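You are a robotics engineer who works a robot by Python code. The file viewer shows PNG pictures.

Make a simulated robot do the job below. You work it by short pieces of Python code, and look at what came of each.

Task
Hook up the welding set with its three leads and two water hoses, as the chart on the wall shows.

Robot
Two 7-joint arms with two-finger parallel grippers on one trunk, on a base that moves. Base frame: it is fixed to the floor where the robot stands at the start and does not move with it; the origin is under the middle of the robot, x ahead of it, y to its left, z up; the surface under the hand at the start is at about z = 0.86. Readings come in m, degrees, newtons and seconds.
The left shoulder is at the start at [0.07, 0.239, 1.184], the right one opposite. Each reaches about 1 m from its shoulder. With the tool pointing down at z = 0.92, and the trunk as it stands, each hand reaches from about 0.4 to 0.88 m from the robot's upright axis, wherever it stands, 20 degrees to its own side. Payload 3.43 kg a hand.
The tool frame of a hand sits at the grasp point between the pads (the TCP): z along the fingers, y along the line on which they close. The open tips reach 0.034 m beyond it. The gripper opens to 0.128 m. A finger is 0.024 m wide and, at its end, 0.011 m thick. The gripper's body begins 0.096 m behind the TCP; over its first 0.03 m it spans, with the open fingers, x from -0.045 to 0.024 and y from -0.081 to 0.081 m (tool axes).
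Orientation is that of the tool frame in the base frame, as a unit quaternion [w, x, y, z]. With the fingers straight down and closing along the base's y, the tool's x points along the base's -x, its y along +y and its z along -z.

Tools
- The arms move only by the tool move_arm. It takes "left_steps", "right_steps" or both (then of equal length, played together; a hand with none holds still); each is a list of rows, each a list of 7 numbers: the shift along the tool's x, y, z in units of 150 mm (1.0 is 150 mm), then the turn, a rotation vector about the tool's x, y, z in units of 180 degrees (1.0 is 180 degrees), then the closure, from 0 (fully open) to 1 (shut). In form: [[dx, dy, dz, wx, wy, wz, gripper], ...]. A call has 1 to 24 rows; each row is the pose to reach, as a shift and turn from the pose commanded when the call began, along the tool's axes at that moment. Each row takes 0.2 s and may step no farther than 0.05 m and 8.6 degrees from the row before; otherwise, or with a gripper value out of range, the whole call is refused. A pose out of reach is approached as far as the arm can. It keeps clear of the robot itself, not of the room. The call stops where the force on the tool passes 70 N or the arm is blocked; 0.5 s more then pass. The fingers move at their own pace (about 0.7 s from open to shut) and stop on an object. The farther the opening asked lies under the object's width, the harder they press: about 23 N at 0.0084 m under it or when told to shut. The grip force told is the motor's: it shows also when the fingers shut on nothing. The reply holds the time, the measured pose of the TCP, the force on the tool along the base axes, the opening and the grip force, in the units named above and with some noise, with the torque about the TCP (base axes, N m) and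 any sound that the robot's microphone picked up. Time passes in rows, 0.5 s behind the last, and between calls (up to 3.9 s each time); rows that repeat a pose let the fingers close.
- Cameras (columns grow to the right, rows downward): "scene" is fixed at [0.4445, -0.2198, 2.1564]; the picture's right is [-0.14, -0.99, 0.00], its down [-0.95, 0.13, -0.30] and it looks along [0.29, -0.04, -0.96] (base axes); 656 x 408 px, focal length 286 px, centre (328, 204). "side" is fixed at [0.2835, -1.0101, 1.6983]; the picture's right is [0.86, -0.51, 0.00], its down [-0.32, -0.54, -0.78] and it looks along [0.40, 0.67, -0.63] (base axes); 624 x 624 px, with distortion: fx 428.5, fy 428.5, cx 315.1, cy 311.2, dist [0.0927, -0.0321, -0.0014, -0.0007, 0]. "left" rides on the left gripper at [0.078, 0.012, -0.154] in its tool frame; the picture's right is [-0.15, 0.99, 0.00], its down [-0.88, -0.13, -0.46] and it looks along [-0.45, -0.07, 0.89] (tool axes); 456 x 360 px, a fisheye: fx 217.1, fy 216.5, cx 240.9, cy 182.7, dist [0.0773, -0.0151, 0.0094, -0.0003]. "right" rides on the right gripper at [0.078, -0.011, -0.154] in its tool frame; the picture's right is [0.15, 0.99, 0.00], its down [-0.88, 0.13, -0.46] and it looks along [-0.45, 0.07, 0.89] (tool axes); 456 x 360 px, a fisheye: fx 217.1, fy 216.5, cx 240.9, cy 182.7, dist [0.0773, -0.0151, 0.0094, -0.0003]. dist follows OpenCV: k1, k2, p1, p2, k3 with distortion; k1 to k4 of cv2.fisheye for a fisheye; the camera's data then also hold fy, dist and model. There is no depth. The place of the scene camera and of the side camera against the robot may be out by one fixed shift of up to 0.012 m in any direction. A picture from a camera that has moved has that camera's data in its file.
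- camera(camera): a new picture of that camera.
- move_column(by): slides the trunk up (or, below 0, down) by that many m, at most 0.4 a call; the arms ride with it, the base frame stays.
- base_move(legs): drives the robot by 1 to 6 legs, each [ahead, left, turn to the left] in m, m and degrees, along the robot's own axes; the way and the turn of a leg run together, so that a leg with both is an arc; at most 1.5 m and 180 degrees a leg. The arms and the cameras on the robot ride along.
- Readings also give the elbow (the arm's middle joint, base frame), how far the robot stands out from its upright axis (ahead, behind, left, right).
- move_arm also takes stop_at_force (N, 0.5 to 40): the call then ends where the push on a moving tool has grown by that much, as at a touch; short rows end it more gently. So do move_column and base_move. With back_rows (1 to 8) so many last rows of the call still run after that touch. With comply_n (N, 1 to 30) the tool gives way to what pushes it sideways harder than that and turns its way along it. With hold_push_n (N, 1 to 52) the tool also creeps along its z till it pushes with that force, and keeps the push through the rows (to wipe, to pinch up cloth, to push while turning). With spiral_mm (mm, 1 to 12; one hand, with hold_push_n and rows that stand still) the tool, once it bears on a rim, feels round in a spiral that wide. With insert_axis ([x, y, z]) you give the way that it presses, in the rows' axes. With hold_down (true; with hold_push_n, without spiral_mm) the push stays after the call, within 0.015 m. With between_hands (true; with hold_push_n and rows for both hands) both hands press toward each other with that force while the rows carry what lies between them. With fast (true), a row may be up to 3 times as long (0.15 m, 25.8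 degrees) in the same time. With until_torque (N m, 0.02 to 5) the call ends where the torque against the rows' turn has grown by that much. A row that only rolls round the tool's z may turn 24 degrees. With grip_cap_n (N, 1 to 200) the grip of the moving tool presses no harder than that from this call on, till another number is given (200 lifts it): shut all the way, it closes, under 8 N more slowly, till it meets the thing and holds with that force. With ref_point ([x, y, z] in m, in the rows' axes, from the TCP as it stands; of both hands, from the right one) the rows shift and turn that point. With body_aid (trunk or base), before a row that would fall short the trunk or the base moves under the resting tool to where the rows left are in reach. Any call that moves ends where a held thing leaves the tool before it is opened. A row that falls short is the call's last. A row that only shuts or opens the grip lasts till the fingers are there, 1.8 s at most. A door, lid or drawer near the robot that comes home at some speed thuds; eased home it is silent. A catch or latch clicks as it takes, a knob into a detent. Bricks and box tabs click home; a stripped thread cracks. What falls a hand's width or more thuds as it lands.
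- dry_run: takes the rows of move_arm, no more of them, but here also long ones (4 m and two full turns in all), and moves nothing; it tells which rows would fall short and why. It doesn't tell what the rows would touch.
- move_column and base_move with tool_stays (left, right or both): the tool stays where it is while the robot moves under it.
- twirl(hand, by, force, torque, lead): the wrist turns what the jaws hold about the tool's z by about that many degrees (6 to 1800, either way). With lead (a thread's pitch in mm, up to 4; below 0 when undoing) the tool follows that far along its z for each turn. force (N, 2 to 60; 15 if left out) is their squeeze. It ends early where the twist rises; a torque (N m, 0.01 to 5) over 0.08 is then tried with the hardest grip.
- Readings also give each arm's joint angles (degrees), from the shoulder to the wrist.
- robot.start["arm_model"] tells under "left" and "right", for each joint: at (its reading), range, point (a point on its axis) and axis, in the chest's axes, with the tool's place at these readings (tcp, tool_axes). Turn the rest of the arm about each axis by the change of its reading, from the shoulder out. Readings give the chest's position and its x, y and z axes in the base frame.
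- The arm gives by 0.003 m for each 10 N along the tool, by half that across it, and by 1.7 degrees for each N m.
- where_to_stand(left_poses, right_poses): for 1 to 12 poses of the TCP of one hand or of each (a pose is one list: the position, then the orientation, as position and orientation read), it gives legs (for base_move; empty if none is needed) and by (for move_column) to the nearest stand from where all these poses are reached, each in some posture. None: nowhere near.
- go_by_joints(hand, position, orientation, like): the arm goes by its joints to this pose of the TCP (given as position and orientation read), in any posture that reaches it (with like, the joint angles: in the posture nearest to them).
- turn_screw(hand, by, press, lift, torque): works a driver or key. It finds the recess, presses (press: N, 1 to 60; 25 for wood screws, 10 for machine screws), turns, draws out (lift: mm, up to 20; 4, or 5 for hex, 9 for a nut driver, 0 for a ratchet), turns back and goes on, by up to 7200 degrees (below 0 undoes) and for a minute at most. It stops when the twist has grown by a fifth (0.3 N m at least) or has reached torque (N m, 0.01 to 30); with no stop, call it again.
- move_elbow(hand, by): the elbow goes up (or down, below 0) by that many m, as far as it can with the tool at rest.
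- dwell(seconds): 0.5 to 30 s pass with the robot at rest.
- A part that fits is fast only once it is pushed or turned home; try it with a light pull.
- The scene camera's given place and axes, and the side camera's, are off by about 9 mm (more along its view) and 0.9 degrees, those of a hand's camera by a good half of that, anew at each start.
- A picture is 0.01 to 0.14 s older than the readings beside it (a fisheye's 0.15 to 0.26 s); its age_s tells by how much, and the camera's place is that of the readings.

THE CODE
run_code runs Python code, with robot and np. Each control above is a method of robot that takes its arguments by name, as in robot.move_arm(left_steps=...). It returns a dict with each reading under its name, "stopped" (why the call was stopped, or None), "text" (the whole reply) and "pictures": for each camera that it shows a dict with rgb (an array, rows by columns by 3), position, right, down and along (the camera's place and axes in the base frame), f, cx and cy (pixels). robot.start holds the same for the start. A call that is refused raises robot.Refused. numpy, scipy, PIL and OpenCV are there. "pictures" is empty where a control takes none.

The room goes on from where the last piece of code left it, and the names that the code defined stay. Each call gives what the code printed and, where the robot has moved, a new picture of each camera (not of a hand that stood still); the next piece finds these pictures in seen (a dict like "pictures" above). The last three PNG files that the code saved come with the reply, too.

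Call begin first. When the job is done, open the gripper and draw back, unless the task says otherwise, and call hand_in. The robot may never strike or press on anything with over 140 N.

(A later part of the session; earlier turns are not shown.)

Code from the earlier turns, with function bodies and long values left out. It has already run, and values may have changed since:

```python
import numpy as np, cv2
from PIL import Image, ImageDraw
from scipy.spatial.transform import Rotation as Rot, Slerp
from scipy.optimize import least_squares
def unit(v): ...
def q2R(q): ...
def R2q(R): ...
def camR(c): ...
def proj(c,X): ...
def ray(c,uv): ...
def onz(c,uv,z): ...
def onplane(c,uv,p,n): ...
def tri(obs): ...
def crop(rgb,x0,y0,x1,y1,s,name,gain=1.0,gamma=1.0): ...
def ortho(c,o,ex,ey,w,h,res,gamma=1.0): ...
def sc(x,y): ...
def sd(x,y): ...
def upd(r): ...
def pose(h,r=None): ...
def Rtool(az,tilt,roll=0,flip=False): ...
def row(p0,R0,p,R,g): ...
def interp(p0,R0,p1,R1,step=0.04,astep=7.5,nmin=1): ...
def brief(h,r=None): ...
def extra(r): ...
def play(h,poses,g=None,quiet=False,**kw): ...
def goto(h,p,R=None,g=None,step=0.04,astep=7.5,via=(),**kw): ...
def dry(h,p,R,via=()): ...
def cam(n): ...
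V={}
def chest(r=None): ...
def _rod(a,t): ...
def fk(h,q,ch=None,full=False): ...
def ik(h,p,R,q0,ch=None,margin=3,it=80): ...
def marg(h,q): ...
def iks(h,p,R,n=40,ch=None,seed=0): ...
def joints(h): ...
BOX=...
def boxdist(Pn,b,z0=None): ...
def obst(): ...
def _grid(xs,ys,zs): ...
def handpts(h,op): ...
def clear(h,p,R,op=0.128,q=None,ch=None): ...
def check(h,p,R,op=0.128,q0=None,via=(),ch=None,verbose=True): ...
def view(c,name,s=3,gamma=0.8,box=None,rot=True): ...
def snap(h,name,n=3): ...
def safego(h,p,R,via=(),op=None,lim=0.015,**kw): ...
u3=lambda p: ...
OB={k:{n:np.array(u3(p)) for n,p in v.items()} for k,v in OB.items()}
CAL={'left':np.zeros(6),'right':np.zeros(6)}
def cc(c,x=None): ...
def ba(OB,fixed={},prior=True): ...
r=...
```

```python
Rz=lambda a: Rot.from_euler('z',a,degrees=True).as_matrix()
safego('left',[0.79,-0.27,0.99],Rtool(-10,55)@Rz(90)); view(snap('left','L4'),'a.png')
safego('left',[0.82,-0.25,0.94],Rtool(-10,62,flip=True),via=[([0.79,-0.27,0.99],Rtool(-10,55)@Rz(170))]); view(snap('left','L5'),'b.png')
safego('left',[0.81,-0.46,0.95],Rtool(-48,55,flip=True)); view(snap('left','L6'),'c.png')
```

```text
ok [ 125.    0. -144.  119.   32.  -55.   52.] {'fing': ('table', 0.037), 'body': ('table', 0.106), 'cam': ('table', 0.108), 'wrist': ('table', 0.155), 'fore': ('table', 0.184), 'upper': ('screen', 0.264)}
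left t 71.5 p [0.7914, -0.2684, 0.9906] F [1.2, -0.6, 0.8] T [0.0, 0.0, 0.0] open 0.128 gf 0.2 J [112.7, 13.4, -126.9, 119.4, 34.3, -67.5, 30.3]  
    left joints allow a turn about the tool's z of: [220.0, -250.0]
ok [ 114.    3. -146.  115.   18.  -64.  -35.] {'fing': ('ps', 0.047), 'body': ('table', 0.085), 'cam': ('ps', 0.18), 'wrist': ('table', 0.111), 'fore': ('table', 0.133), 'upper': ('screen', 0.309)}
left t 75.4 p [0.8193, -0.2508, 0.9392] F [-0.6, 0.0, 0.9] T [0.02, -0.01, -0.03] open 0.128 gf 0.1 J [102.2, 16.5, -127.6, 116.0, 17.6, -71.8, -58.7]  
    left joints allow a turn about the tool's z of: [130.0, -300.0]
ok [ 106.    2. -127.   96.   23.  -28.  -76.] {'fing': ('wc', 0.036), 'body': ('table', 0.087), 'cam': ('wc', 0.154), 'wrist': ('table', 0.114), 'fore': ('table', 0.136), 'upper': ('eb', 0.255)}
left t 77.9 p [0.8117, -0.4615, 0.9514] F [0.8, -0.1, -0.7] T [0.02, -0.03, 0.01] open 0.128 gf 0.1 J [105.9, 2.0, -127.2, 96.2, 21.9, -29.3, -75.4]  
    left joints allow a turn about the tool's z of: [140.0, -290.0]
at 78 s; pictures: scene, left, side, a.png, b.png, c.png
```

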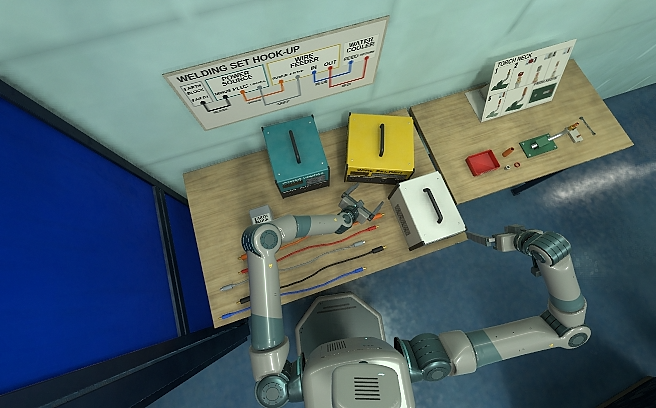

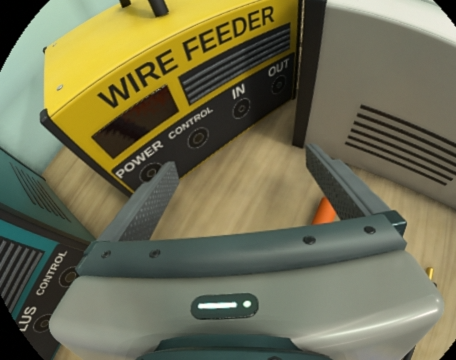

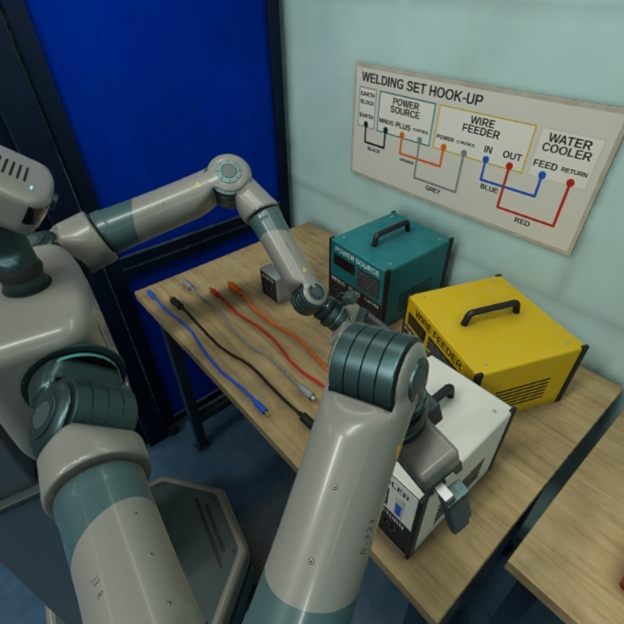

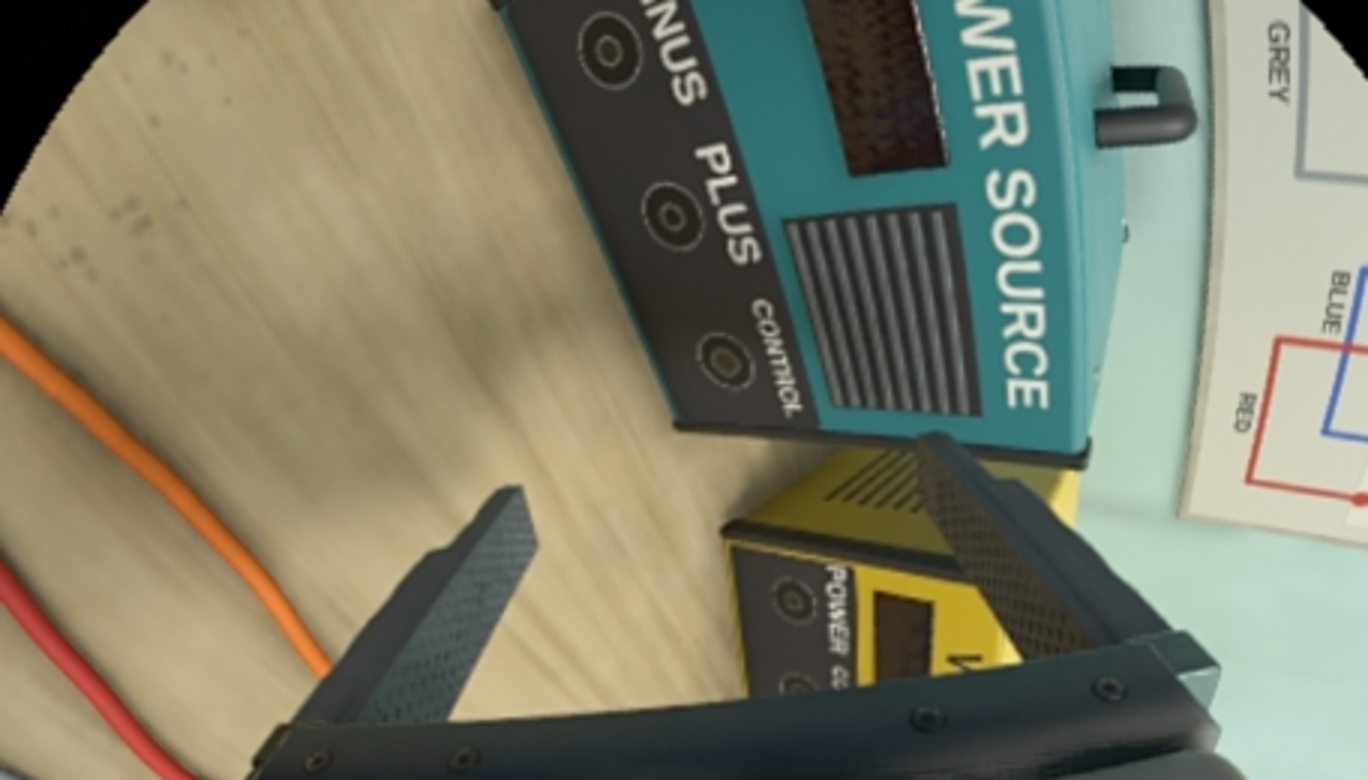

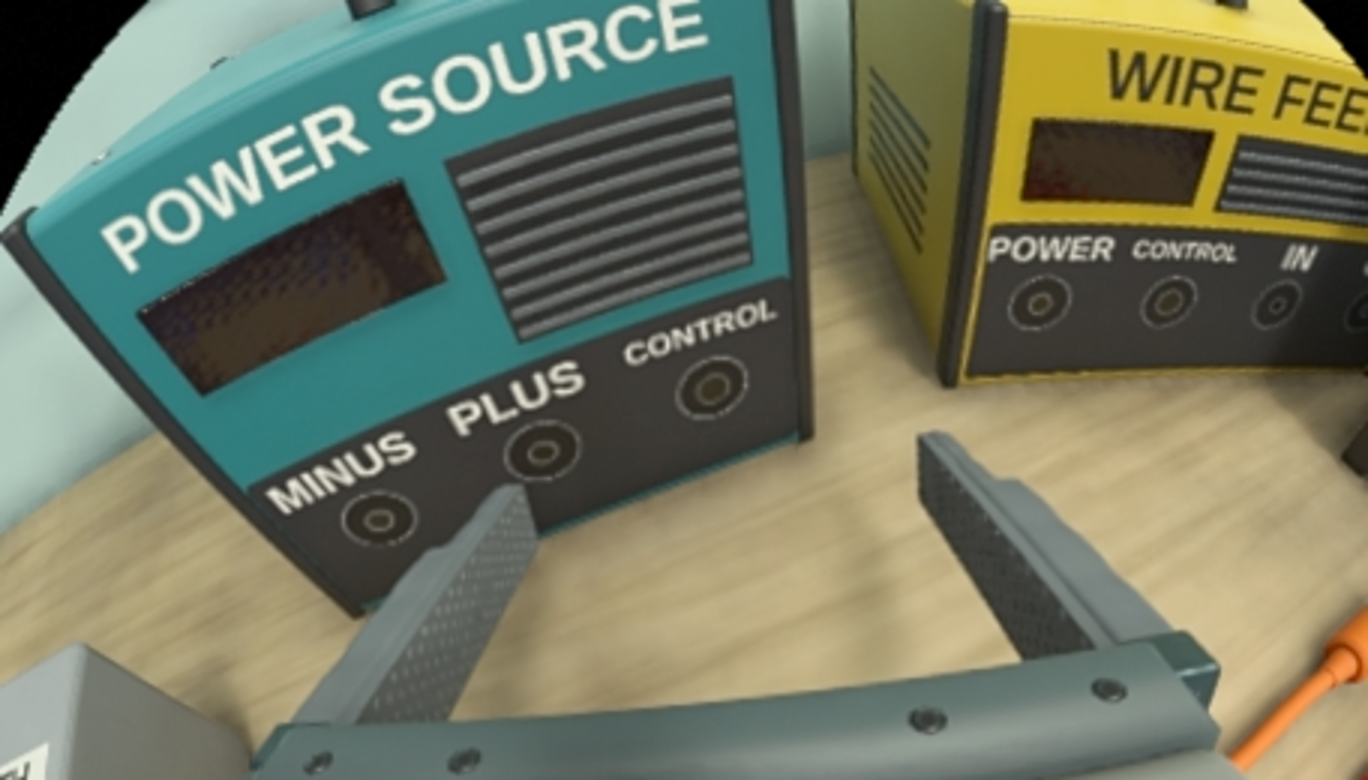

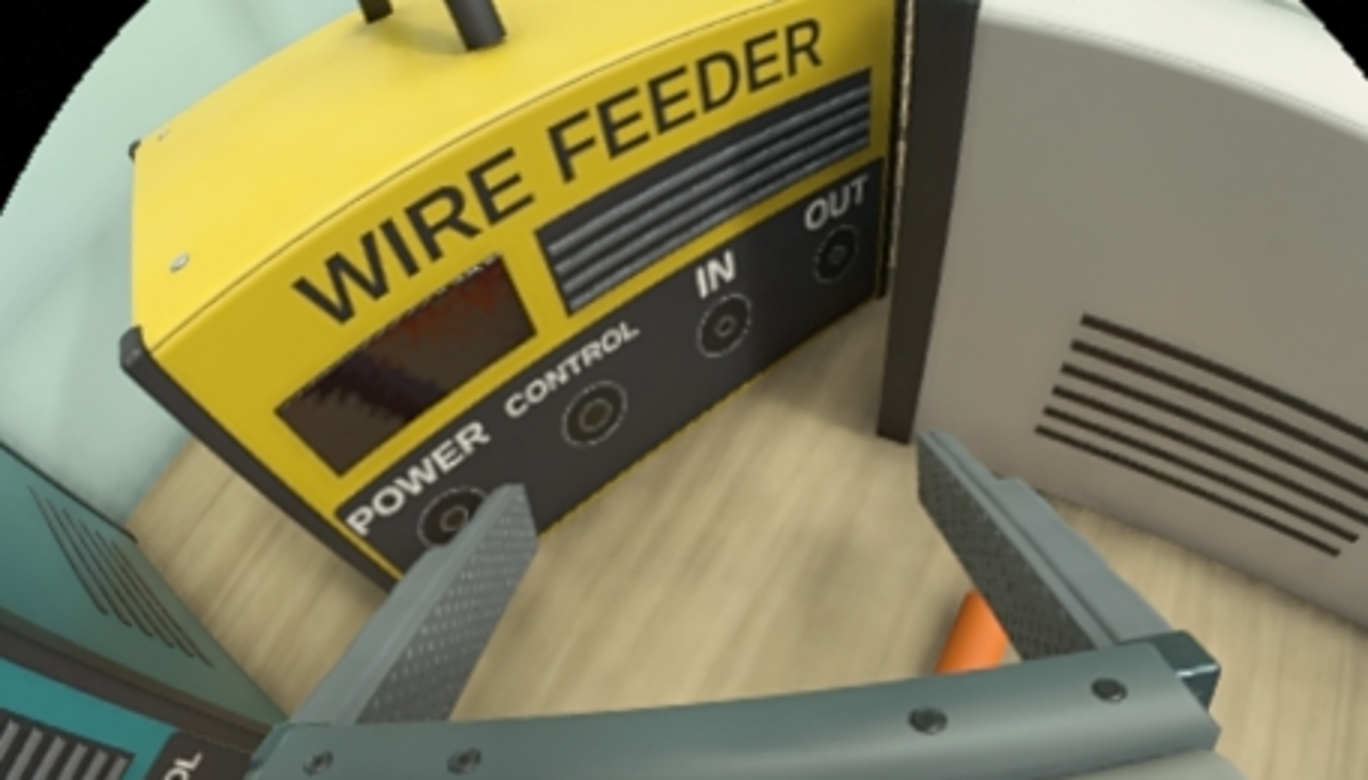

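```python
NEW={'L1':{'POWER':(1002,393),'wC':(856,472),'IN':(745,532),'OUT':(661,576)},
'L2':{'POWER':(745,488),'wC':(591,514),'OUT':(356,557),'pC':(1141,394),'PLUS':(1334,346)},
'L3':{'POWER':(361,564),'wC':(253,575),'IN':(162,585),'OUT':(87,594),'pC':(639,512),'PLUS':(803,478),'MINUS':(983,443)},
'L4':{'MINUS':(609,50),'PLUS':(672,216),'pC':(725,361),'POWER':(793,600)},
'L5':{'MINUS':(379,519),'PLUS':(542,452),'pC':(712,387),'POWER':(1039,302),'wC':(1168,301),'IN':(1277,305)},
'L6':{'wC':(594,412),'IN':(724,325),'OUT':(836,254)}}
for k,v in NEW.items(): OB[k]={n:np.array(u3(p)) for n,p in v.items()}
def ba2(OB,show=True):
    names=sorted({n for v in OB.values() for n in v}); ks=list(OB)
    X0=np.array([tri([(V[k],v[n]) for k,v in OB.items() if n in v])[0] for n in names]); N=len(names)
    def f(x):
        X=dict(zip(names,x[12:12+3*N].reshape(-1,3))); res=[]; nz=x[12+3*N:].reshape(-1,6)
        for i,k in enumerate(ks):
            v=OB[k]; c=cc(V[k],(x[:6] if V[k]['hand']=='right' else x[6:12])+nz[i])
            res+=list((proj(c,[X[n] for n in v])-np.array(list(v.values()))).ravel())
        return np.r_[np.array(res)/0.25,x[:12]/np.tile([.004]*3+[.01]*3,2),(nz/([.0006]*3+[.001]*3)).ravel()]
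    s=least_squares(f,np.r_[np.zeros(12),X0.ravel(),np.zeros(6*len(ks))],loss='soft_l1',x_scale=0.001)
    sdv=np.sqrt(np.diag(np.linalg.inv(s.jac.T@s.jac)))
    for h,o in(('right',0),('left',6)):
        CAL[h]=s.x[o:o+6].copy(); print(h,'mm',s.x[o:o+3]*1e3,'deg',np.degrees(s.x[o+3:o+6]),'sd',(sdv[o:o+3]*1e3).round(1),np.degrees(sdv[o+3:o+6]).round(2))
    i=0; nz=s.x[12+3*N:].reshape(-1,6)
    for j,k in enumerate(ks):
        v=OB[k]; V[k]['nz']=nz[j]
        if show: print(k,(s.fun[i:i+2*len(v)]*0.25).round(1),(nz[j,:3]*1e3).round(1))
        i+=2*len(v)
    X=dict(zip(names,s.x[12:12+3*N].reshape(-1,3)))
    for j,n in enumerate(names): print(n,X[n],(sdv[12+3*j:15+3*j]*1e3).round(1))
    return X
SK=ba2(OB)
pT=np.array([0.80,-0.55,1.12]); RT=Rtool(-60,48,flip=True)
safego('left',pT,RT,via=[([0.77,-0.46,1.10],Rtool(-50,52,flip=True))]); view(snap('left','L7'),'a.png')
```

```text
right mm [-1.1205  2.5589 -1.0207] deg [0.5792 0.1215 0.1175] sd [0.6 0.9 0.8] [0.11 0.08 0.07]
left mm [ 2.2077  3.5212 -8.5678] deg [-0.1074 -0.037  -0.6535] sd [0.6 0.9 0.9] [0.16 0.1  0.09]
ps1 [-0.2 -0.4  0.  -0.   0.1 -0.5 -0.1  0.1 -0.1  0.   0.1  0.   0.   0.2] [-0.2 -0.5 -0.4]
wf1 [ 0.  -0.1 -0.2  0.1  0.  -0.   0.  -0.1] [-0.3 -0.4 -0.1]
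wf2 [ 0.9  0.3  0.1 -0.1 -0.2 -0.1] [ 1.4 -0.2  0.5]
wf3 [-0.2  0.1 -0.1 -0.1  0.1 -0.1  0.3 -0.3  0.1  0.3 -0.4  0.2] [ 0.4  0.6 -0.4]
ps2 [ 0.1 -0.1 -0.  -0.1 -0.1  0.1] [-0.1 -0.2  0.4]
ps3 [-0.   0.1 -0.1  0.1  0.3 -0.1 -0.2  0. ] [-0.8  1.1  0.2]
eb1 [ 0.2 -0.1  0.1  0.3 -0.  -0.1] [ 0.3 -0.3  0.5]
eb2 [-0.1  0.1 -0.1  0.1  0.1 -0.1] [-0.3  0.2 -0.9]
wc1 [-0.1  0.1  0.  -0.1 -0.2 -0.1 -0.1 -0.3  0.3  0.2] [-0.1 -0.1  0.1]
wc2 [ 0.  -0.2 -0.   0.1  0.2  0.1 -0.   0.2] [ 0.2  0.  -0.2]
wc3 [-0.   0.1  0.  -0. ] [0.  0.5 0. ]
L1 [-0.2  0.2  0.2 -0.1 -0.1 -0.2  0.1 -0.1] [-0.1 -0.3  0.5]
L2 [-0.   0.1  0.   0.1 -0.  -0.1 -0.   0.  -0.  -0.1] [-0.2  0.4  0.1]
L3 [ 0.2 -0.1  0.1  0.1 -0.1  0.2 -0.4 -0.2 -0.  -0.1 -0.  -0.   0.1  0.1] [ 0.4 -0.3 -0.6]
L4 [-0.2 -0.  -0.1  0.   0.2 -0.   0.4  0.1] [ 0.1  0.5 -0.3]
L5 [ 0.  -0.  -0.  -0.1 -0.2  0.1  0.   0.2  0.   0.  -0.1 -0.2] [-1.   0.1  0.3]
L6 [-0.   0.1  0.1 -0.3  0.   0.1] [ 0.7 -0.2 -0.1]
EARTH [ 0.7118 -0.0027  0.9133] [1.1 1.  1. ]
FEED [ 0.568  -0.6775  0.9119] [0.9 0.8 0.9]
IN [ 0.892  -0.5599  0.9131] [1.1 1.1 1. ]
MINUS [ 0.8928 -0.124   0.9123] [1.3 0.7 0.9]
OUT [ 0.8771 -0.6272  0.913 ] [1.1 1.5 1.1]
PLUS [ 0.9024 -0.1954  0.9127] [1.2 0.5 0.9]
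POWER [ 0.9222 -0.424   0.9124] [1.2 0.7 0.9]
RETURN [ 0.5831 -0.7658  0.9124] [1.  0.7 1. ]
pC [ 0.9128 -0.2669  0.9127] [1.1 0.5 0.9]
wC [ 0.9074 -0.4923  0.9127] [1.1 0.9 1. ]
ok [ 135.  -20. -146.   79.   43.   14.  -66.] {'fing': ('wc', 0.031), 'body': ('wc', 0.118), 'cam': ('wc', 0.161), 'wrist': ('table', 0.161), 'fore': ('table', 0.188), 'upper': ('ps', 0.295)}
left t 81.5 p [0.8022, -0.5505, 1.1224] F [0.0, -0.3, -0.2] T [-0.03, -0.03, 0.0] open 0.128 gf 0.1 J [106.5, -0.5, -98.2, 79.6, 86.8, -40.1, -151.4]  
    left joints allow a turn about the tool's z of: [20.0, -330.0]
at 82 s; pictures: scene, left, side, a.png
```

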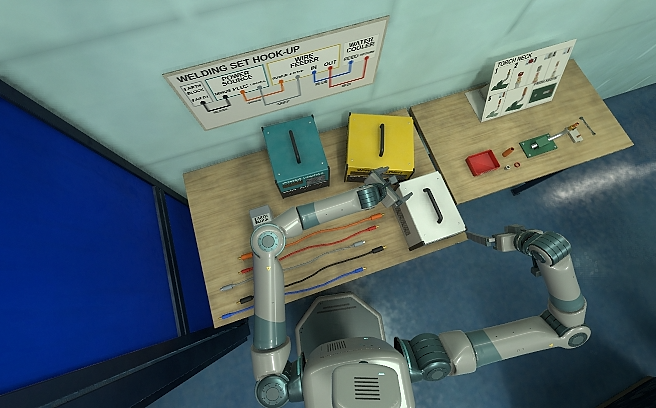

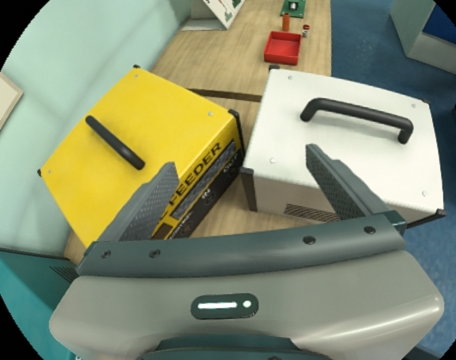

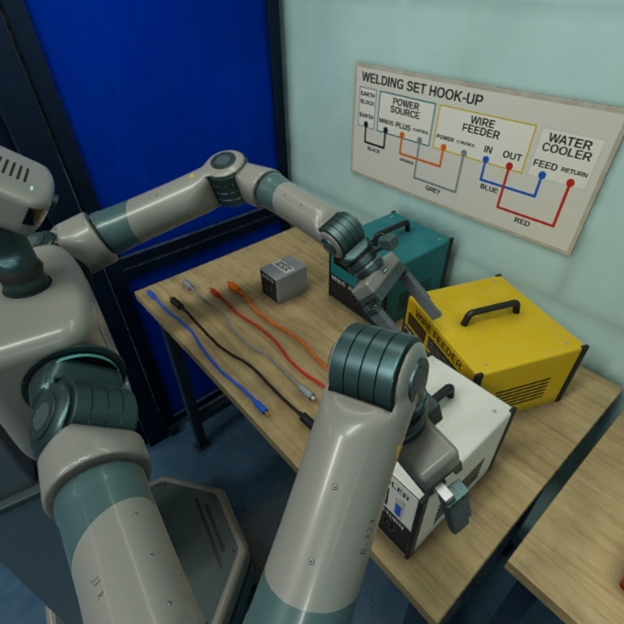

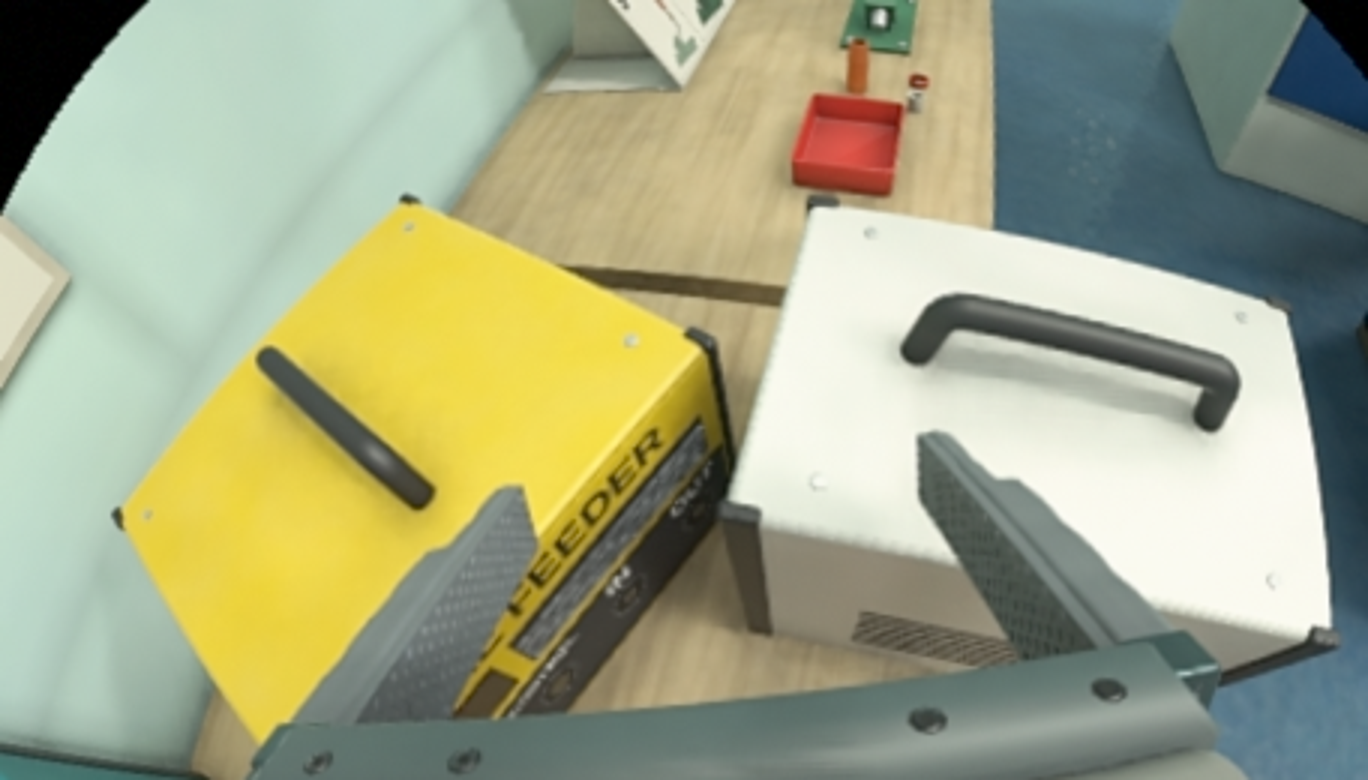

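```python
def C(k):
    c=V[k]; return cc(c,CAL[c['hand']]+c.get('nz',0))
def T3(*o): 
    X,e=tri([(C(k),np.array(u3(p))) for k,p in o]); print(X,e); return X
A=T3(('L1',(597,441)),('L2',(323,411)),('L6',(878,436)),('L7',(749,630)),('wf2',(492,386)),('wf3',(297,235)))
B=T3(('L1',(567,438)),('L2',(289,404)),('L6',(909,442)),('L7',(772,634)),('wf2',(461,375)),('wf3',(259,213)))
Fp=T3(('L1',(80,409)),('wc1',(779,414)),('wc2',(946,390)))
def line(ks):
    Pn=np.array([SK[k] for k in ks]); d=np.linalg.svd(Pn[:,:2]-Pn[:,:2].mean(0))[2][0]; d=d*np.sign(d[1]); return np.degrees(np.arctan2(-d[0],d[1])),np.linalg.norm(np.diff(Pn,axis=0),axis=1)
print(line(['MINUS','PLUS','pC']),line(['POWER','wC','IN','OUT']),line(['FEED','RETURN']))
c=C('L7')
for z in (1.04,1.045,1.05):
    s=[onz(c,u3(p),z) for p in [(818,481),(870,233),(1242,317),(1273,580),(720,505),(810,200),(1286,305),(1336,640)]]; print(z,np.round(s,4)[:,:2].tolist())
n=np.array([np.cos(np.radians(-12.5)),np.sin(np.radians(-12.5)),0]); l=np.array([-n[1],n[0],0])
print('corner rel OUT: out',-(A-SK['OUT'])@n,'left',(A-SK['OUT'])@l)
im=ortho(c,[0.82,-0.62,1.045],[0,-1,0],[-1,0,0],0.4,0.4,0.0004); Image.fromarray(im).save('a.png')
im=ortho(C('L1'),[0.70,-0.47,0.872],[0,-1,0],[-1,0,0],0.25,0.25,0.00025); Image.fromarray(im).save('b.png')
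```

```text
[ 0.8227 -0.578   0.8641] [array([-0.1, -0.9]), array([0. , 0.3]), array([-0.3, -0.8]), array([0.5, 0.1]), array([ 0.4, -0.2]), array([-0.4,  0.5])]
[ 0.8082 -0.5816  0.8645] [array([-0.2, -0.2]), array([0.6, 0.5]), array([-0.4,  0. ]), array([ 0.1, -0.1]), array([-0.1, -0.4]), array([-0.8, -0.2])]
[ 0.5583 -0.6277  0.8634] [array([0.3, 0.3]), array([-0.2, -0.6]), array([0.4, 0.5])]
(np.float64(7.963736869044847), array([0.0721, 0.0722])) (np.float64(-12.53301862021604), array([0.0699, 0.0693, 0.069 ])) (np.float64(9.711262371648727), array([0.0896]))
1.04 [[0.795, -0.6144], [0.8231, -0.7662], [0.613, -0.8053], [0.5855, -0.6528], [0.8289, -0.5882], [0.863, -0.7803], [0.5828, -0.8331], [0.5452, -0.6383]]
1.045 [[0.7942, -0.612], [0.8218, -0.7607], [0.6159, -0.7991], [0.5889, -0.6497], [0.8274, -0.5864], [0.8608, -0.7746], [0.5862, -0.8264], [0.5495, -0.6354]]
1.05 [[0.7934, -0.6096], [0.8204, -0.7553], [0.6188, -0.7928], [0.5923, -0.6465], [0.8259, -0.5845], [0.8587, -0.7689], [0.5897, -0.8196], [0.5537, -0.6325]]
corner rel OUT: out 0.06384583440865527 left 0.03630394593233205
at 82 s; pictures: a.png, b.png
```

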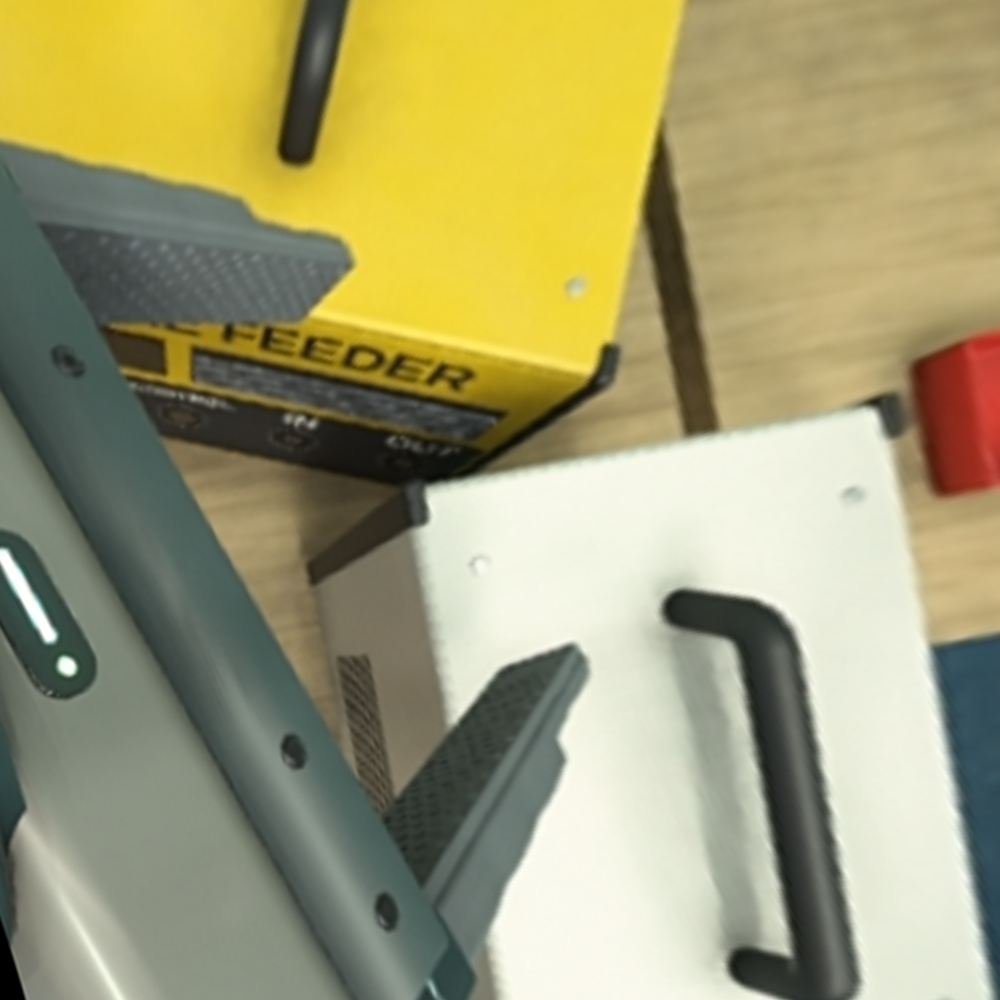

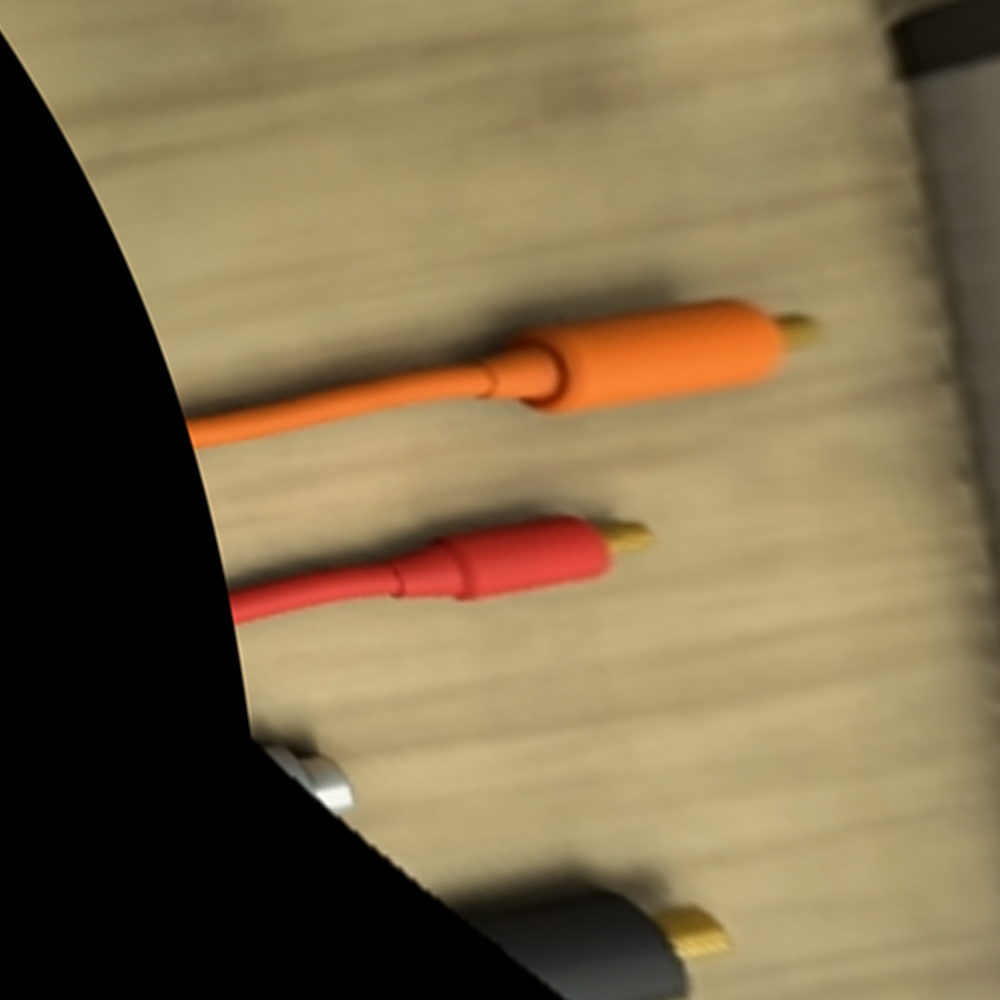

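```python
TZ=0.863
AZ={'EARTH':9.5,'MINUS':8.0,'PLUS':8.0,'pC':8.0,'POWER':-12.5,'wC':-12.5,'IN':-12.5,'OUT':-12.5,'FEED':10.3,'RETURN':10.3}
BOX['ps']=(0.9005,-0.1957,8.0,0.232,0.265,1.083); BOX['wf']=(0.8975,-0.5255,-12.5,0.292,0.265,1.043); BOX['wc']=(0.5745,-0.7218,10.5,0.192,0.268,1.055); BOX['eb']=(0.711,-0.003,9.5,0.072,0.10,0.955)
V['ps1']['tp']=None
# earth block corners
E1=T3(('eb1',(600,345)),('eb2',(745,421)),('ps1',(1208,242)),('ps3',(1235,399)))
E2=T3(('eb1',(811,391)),('eb2',(859,497)),('ps1',(1347,298)))
E3=T3(('eb2',(602,511)),('ps1',(1065,403)),('ps3',(1029,494)),('ps2',(1191,402)),('L3',(1237,233)))
E4=T3(('eb1',(560,590)),('eb2',(733,606)),('ps1',(1272,456)))
print(np.degrees(np.arctan2(*(E3-E1)[[1,0]])),np.degrees(np.arctan2(*(E2-E1)[[1,0]]))-90,np.linalg.norm(E3-E1),np.linalg.norm(E2-E1))
for h,p,R in (('left',[0.74,-0.47,0.90],Rtool(-80,35,flip=True)),('left',[0.87,-0.42,0.935],Rtool(-12.5,35,flip=True)),('left',[0.65,0.11,0.90],Rtool(100,35,flip=True)),('right',[0.65,0.11,0.90],Rtool(100,35,flip=True)),('right',[0.85,-0.2,0.935],Rtool(8,35,flip=True))):
    print(h,p)
    for m,q,e in [s for s in iks(h,p,R,n=60) if s[2][2]>1.1][:5]: print(round(m),q.round(0),e)
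```

```text
[ 0.721  -0.0431  0.8656] [array([0.4, 0.1]), array([-0.2, -0.2]), array([-0.6, -0.3]), array([0.4, 0.5])]
[0.7068 0.0396 0.8646] [array([-0.2, -0.2]), array([0.3, 0.1]), array([-0.1,  0.1])]
[ 0.8374 -0.0214  0.8648] [array([0.7, 0.4]), array([-0.6, -2.4]), array([-0.3, -0.3]), array([-0.2,  2. ]), array([0.6, 1.3])]
[ 0.7205 -0.0424  0.9577] [array([-0.2, -1.1]), array([-0.6,  0.9]), array([ 0.8, -0.1])]
10.56197033326981 9.780061616999802 0.11834162060957217 0.08394468846950626
left [0.74, -0.47, 0.9]
30 [ 86.   7. -98.  87. -94.  46.  -0.] [ 0.6257 -0.0152  1.1459]
25 [ 101.    2. -120.   87.  -73.   26.   -4.] [ 0.6229 -0.0504  1.2473]
19 [ 106.   -1. -128.   87.  -59.   19.  -12.] [ 0.6151 -0.0741  1.2808]
14 [ 108.   -4. -133.   87.  -48.   16.  -20.] [ 0.6098 -0.088   1.2961]
9 [ 111.   -7. -138.   87.  155.  -13.  142.] [ 0.6006 -0.1098  1.3157]
left [0.87, -0.42, 0.935]
23 [  83.   -0.  -87.   76. -130.   76.   67.] [ 0.6231 -0.0724  1.1291]
23 [  81.   -0.  -84.   76.   48.  -77. -115.] [ 0.6211 -0.0736  1.1164]
22 [  78.   -1.  -81.   76. -135.   80.   63.] [ 0.6182 -0.0756  1.1008]
10 [ 112.  -13. -137.   76.   87.  -38.  -95.] [ 0.5898 -0.153   1.3178]
4 [ 115.  -16. -143.   76.   93.  -32.  -95.] [ 0.5771 -0.1747  1.3328]
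left [0.65, 0.11, 0.9]
8 [  94.   47. -110.  113.   77. -107.  -14.] [0.5116 0.2558 1.194 ]
7 [  92.   48. -108.  113.   76. -108.  -15.] [0.5101 0.2576 1.1862]
6 [  95.   47. -111.  113. -102.  106.  166.] [0.5121 0.2551 1.1972]
6 [  96.   47. -112.  113. -102.  106.  166.] [0.513  0.2539 1.2018]
5 [  91.   48. -106.  113.   76. -110.  -15.] [0.5086 0.2592 1.1786]
right [0.65, 0.11, 0.9]
5 [ 79. -18. -89.  62. -88.  56. -24.] [ 0.587  -0.3502  1.1056]
5 [ 80. -18. -91.  62. -86.  55. -24.] [ 0.5882 -0.3501  1.1124]
5 [ 80. -18. -92.  62. -85.  54. -24.] [ 0.5889 -0.35    1.1166]
4 [  88.  -19. -103.   62.  -71.   45.  -26.] [ 0.5915 -0.3445  1.1607]
3 [  90.  -20. -107.   62.  -66.   43.  -28.] [ 0.5904 -0.3408  1.1755]
right [0.85, -0.2, 0.935]
31 [  82.    8.  -87.   88. -131.   81.   74.] [ 0.6234 -0.5441  1.1249]
20 [ 109.   -1. -127.   88.   71.  -49.  -86.] [ 0.6095 -0.4868  1.305 ]
19 [ 110.   -1. -128.   88. -108.   49.   94.] [ 0.6084 -0.4845  1.3079]
3 [ 119.  -10. -144.   88.   81.  -33.  -80.] [ 0.5775 -0.421   1.3614]
3 [ 119.  -10. -144.   88.   81.  -33.  -80.] [ 0.5775 -0.421   1.3614]
at 82 s; pictures: none, as the robot has not moved
```

```python
BOX['eb']=(0.7125,-0.002,10.0,0.086,0.122,0.96); AZ['EARTH']=10.0
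safego('left',[0.66,-0.40,1.2],Rtool(-55,40,flip=True))
sol=[s for s in iks('left',[0.68,-0.40,1.17],Rtool(-80,35,flip=True),n=60) if s[1][5]>0 and s[1][0]>60]
print(sol[0])
r=upd(robot.go_by_joints(hand='left',position=[0.68,-0.40,1.17],orientation=R2q(Rtool(-80,35,flip=True)),like=sol[0][1].tolist())); brief('left')
safego('left',[0.72,-0.46,0.93],Rtool(-80,35,flip=True)); c=snap('left','pl1'); view(c,'a.png')
im=ortho(C('pl1'),[0.70,-0.47,0.873],[0,-1,0],[-1,0,0],0.2,0.2,0.0002); Image.fromarray(im).save('b.png')
```

```text
ok [ 123.   18.  -96.  112.   92.  -53. -132.] {'fing': ('wc', 0.04), 'body': ('wc', 0.154), 'cam': ('wc', 0.235), 'wrist': ('wc', 0.21), 'fore': ('ps', 0.248), 'upper': ('screen', 0.278)}
left t 83.9 p [0.6582, -0.3967, 1.199] F [0.0, 0.0, -0.7] T [0.03, 0.0, 0.0] open 0.128 gf 0.2 J [123.2, 18.3, -96.2, 114.0, 91.6, -51.7, -131.4]  
    left joints allow a turn about the tool's z of: [40.0, -350.0]
(np.float64(40.818149805377566), array([109.833 ,  17.8181, -87.8959, 100.6135, -72.4226,  59.4473,   4.4931]), array([0.5903, 0.063 , 1.3264]))
left t 88.9 p [0.6813, -0.4001, 1.1701] F [-0.5, 0.3, -0.3] T [-0.03, -0.02, 0.01] open 0.128 gf 0.0 J [109.3, 18.0, -86.5, 101.3, -73.2, 60.5, 5.1]  
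ok [  91.    9. -100.   93.  -93.   45.    5.] {'fing': ('table', 0.031), 'body': ('table', 0.12), 'cam': ('wc', 0.146), 'wrist': ('ps', 0.162), 'fore': ('eb', 0.165), 'upper': ('eb', 0.167)}
left t 91.0 p [0.7197, -0.4598, 0.9298] F [-0.3, 0.2, 0.2] T [-0.02, -0.04, -0.01] open 0.128 gf 0.0 J [91.2, 9.3, -100.0, 93.9, -93.2, 45.4, 6.4]  
    left joints allow a turn about the tool's z of: [170.0, -170.0]
at 92 s; pictures: scene, left, side, a.png, b.png
```

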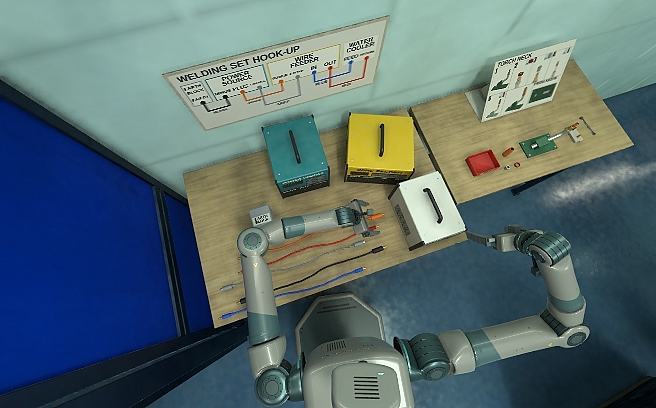

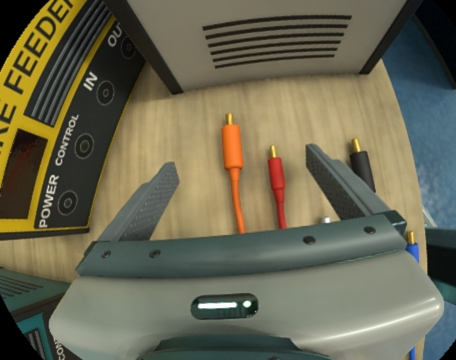

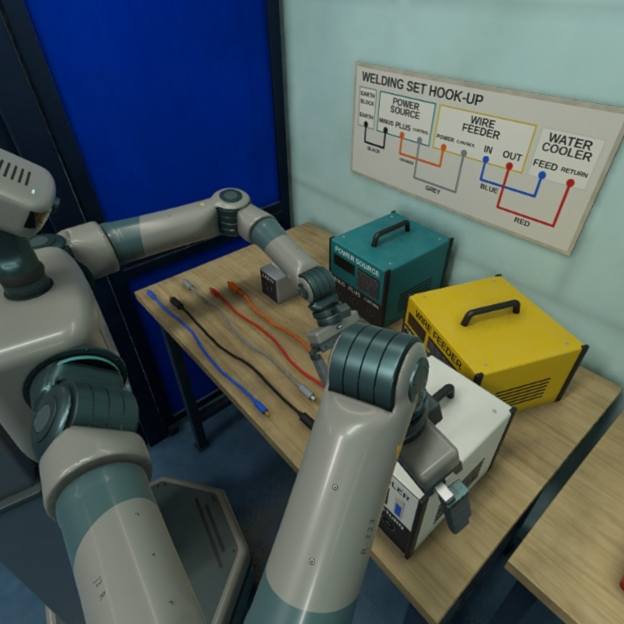

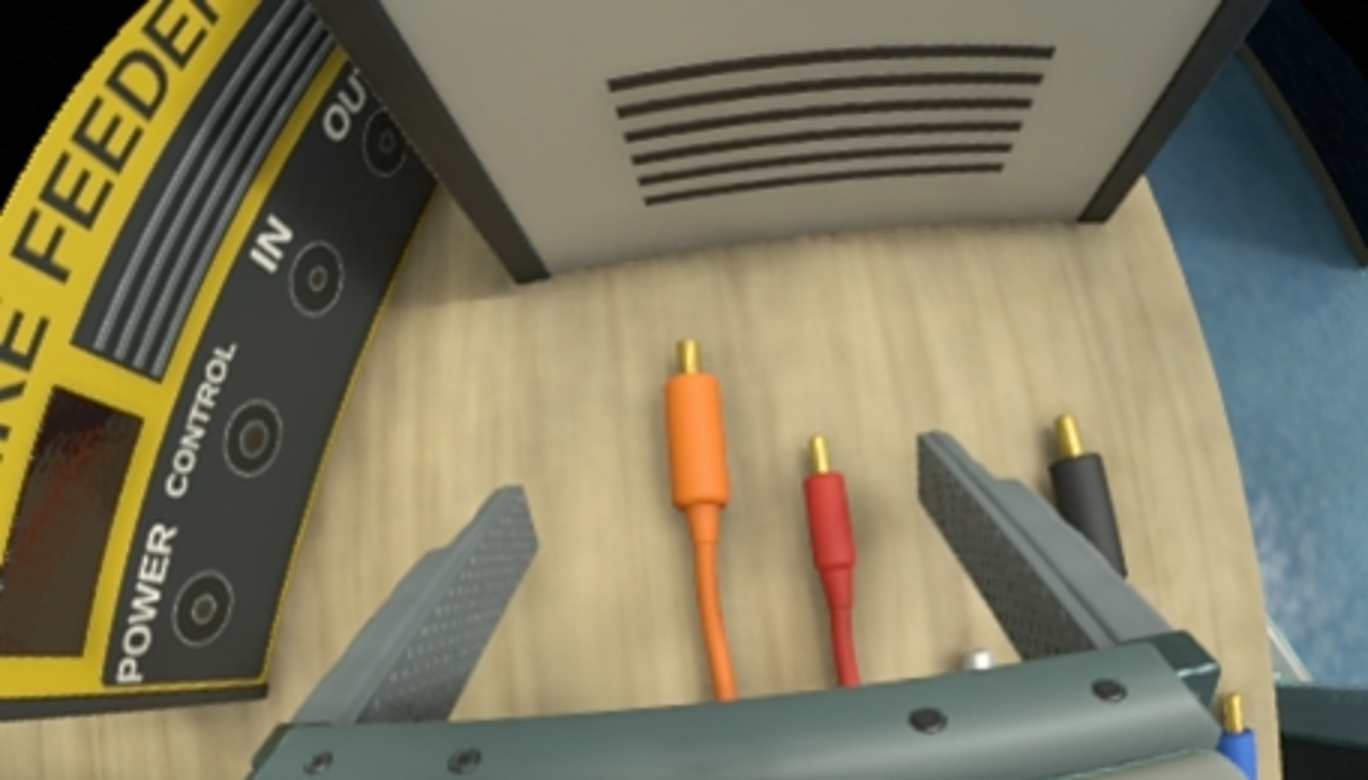

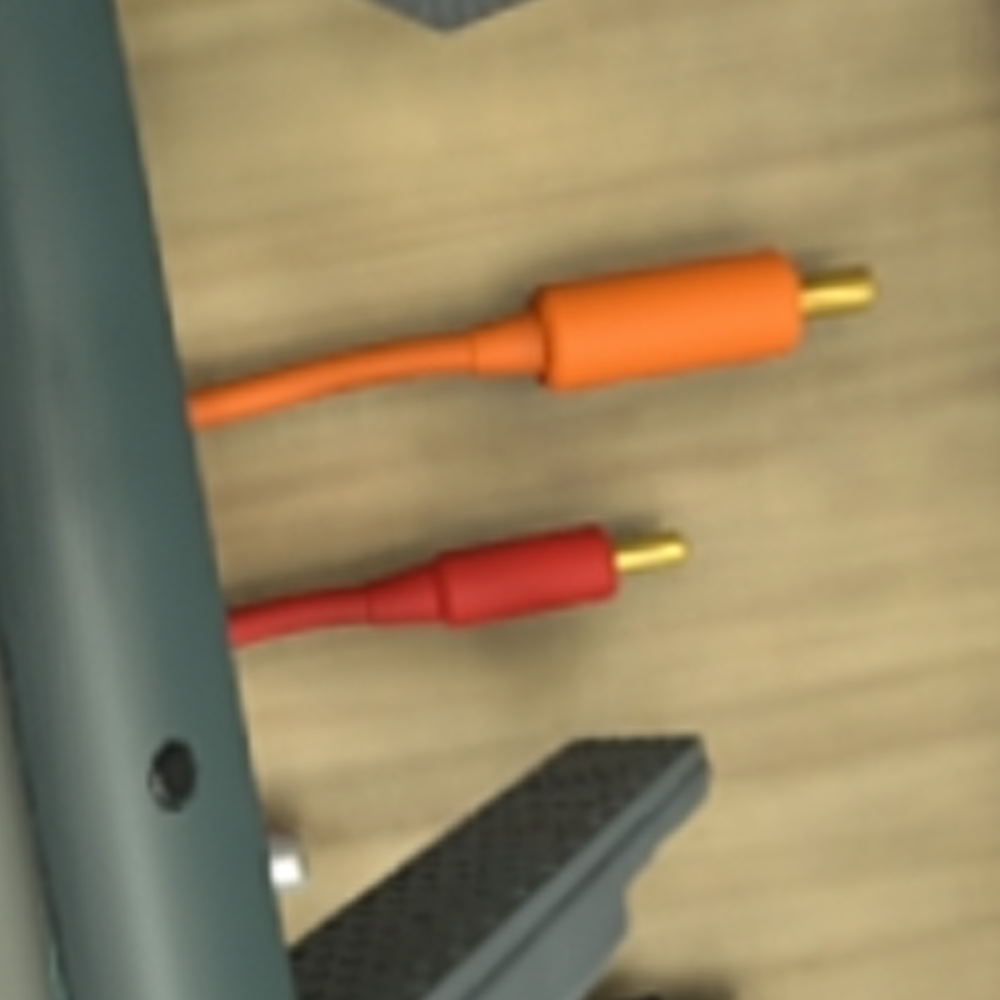

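```python
MNT={}
for h in('left','right'):
    cs=[c for c in V.values() if c.get('hand')==h and c.get('tp') is not None]
    ps=np.array([c['tR'].T@(c['position']-c['tp']) for c in cs]); Rs=Rot.from_matrix([c['tR'].T@camR(c) for c in cs])
    MNT[h]=(ps.mean(0),Rs.mean().as_matrix()); print(h,len(cs),ps.mean(0),ps.std(0),np.degrees((Rs*Rs.mean().inv()).as_rotvec()).std(0))
def toolof(c):
    p,R=MNT[c['hand']]; Rt=camR(c)@R.T; return c['position']-Rt@p,Rt
def toolcam(c):
    """calibrated camera expressed in the tool frame"""
    p,R=MNT[c['hand']]; d=dict(c); d['position']=p; d['right'],d['down'],d['along']=R.T; return cc(d)
def overlay(c,cal,lines,name,box=(140,60,340,260),s=5,gamma=0.8):
    x0,y0,x1,y1=box; im=crop(c['rgb'],x0,y0,x1,y1,s,None,gamma=gamma); d=ImageDraw.Draw(im)
    for L,col in lines:
        uv=(proj(cal,L)+.5-[x0,y0])*s-.5
        if len(uv)==1: d.ellipse([uv[0,0]-2,uv[0,1]-2,uv[0,0]+2,uv[0,1]+2],outline=col)
        else: d.line([tuple(u) for u in uv],fill=col,width=1)
    if name: im.save(name)
    return im
def fing(op): return [(np.array([[-.012,s*op/2,-.03],[-.012,s*op/2,.034],[.012,s*op/2,.034],[.012,s*op/2,-.03]]),(255,0,255)) for s in(1,-1)]
overlay(V['pl1'],toolcam(V['pl1']),fing(0.128),'a.png')
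p,R=pose('left'); play('left',[(p,R)]*5,g=0.68); c=snap('left','f2'); print(c['op'])
overlay(c,toolcam(c),fing(c['op']),'b.png')
overlay(V['wc2'],toolcam(V['wc2']),fing(0.128),'c.png')
```

```text
left 9 [ 0.0777  0.0114 -0.1542] [0.001  0.0008 0.0007] [0.0954 0.1153 0.0683]
right 10 [ 0.0784 -0.0125 -0.1536] [0.0008 0.0009 0.0007] [0.0861 0.0969 0.0845]
left t 93.1 p [0.7184, -0.4608, 0.9277] F [0.5, -0.2, -1.1] T [0.04, 0.01, 0.0] open 0.0411 gf 0.1 J [91.0, 9.3, -99.9, 93.7, -93.1, 45.2, 6.2]  
    left joints allow a turn about the tool's z of: [170.0, -170.0]
0.0411
at 94 s; pictures: scene, left, side, a.png, b.png, c.png
```

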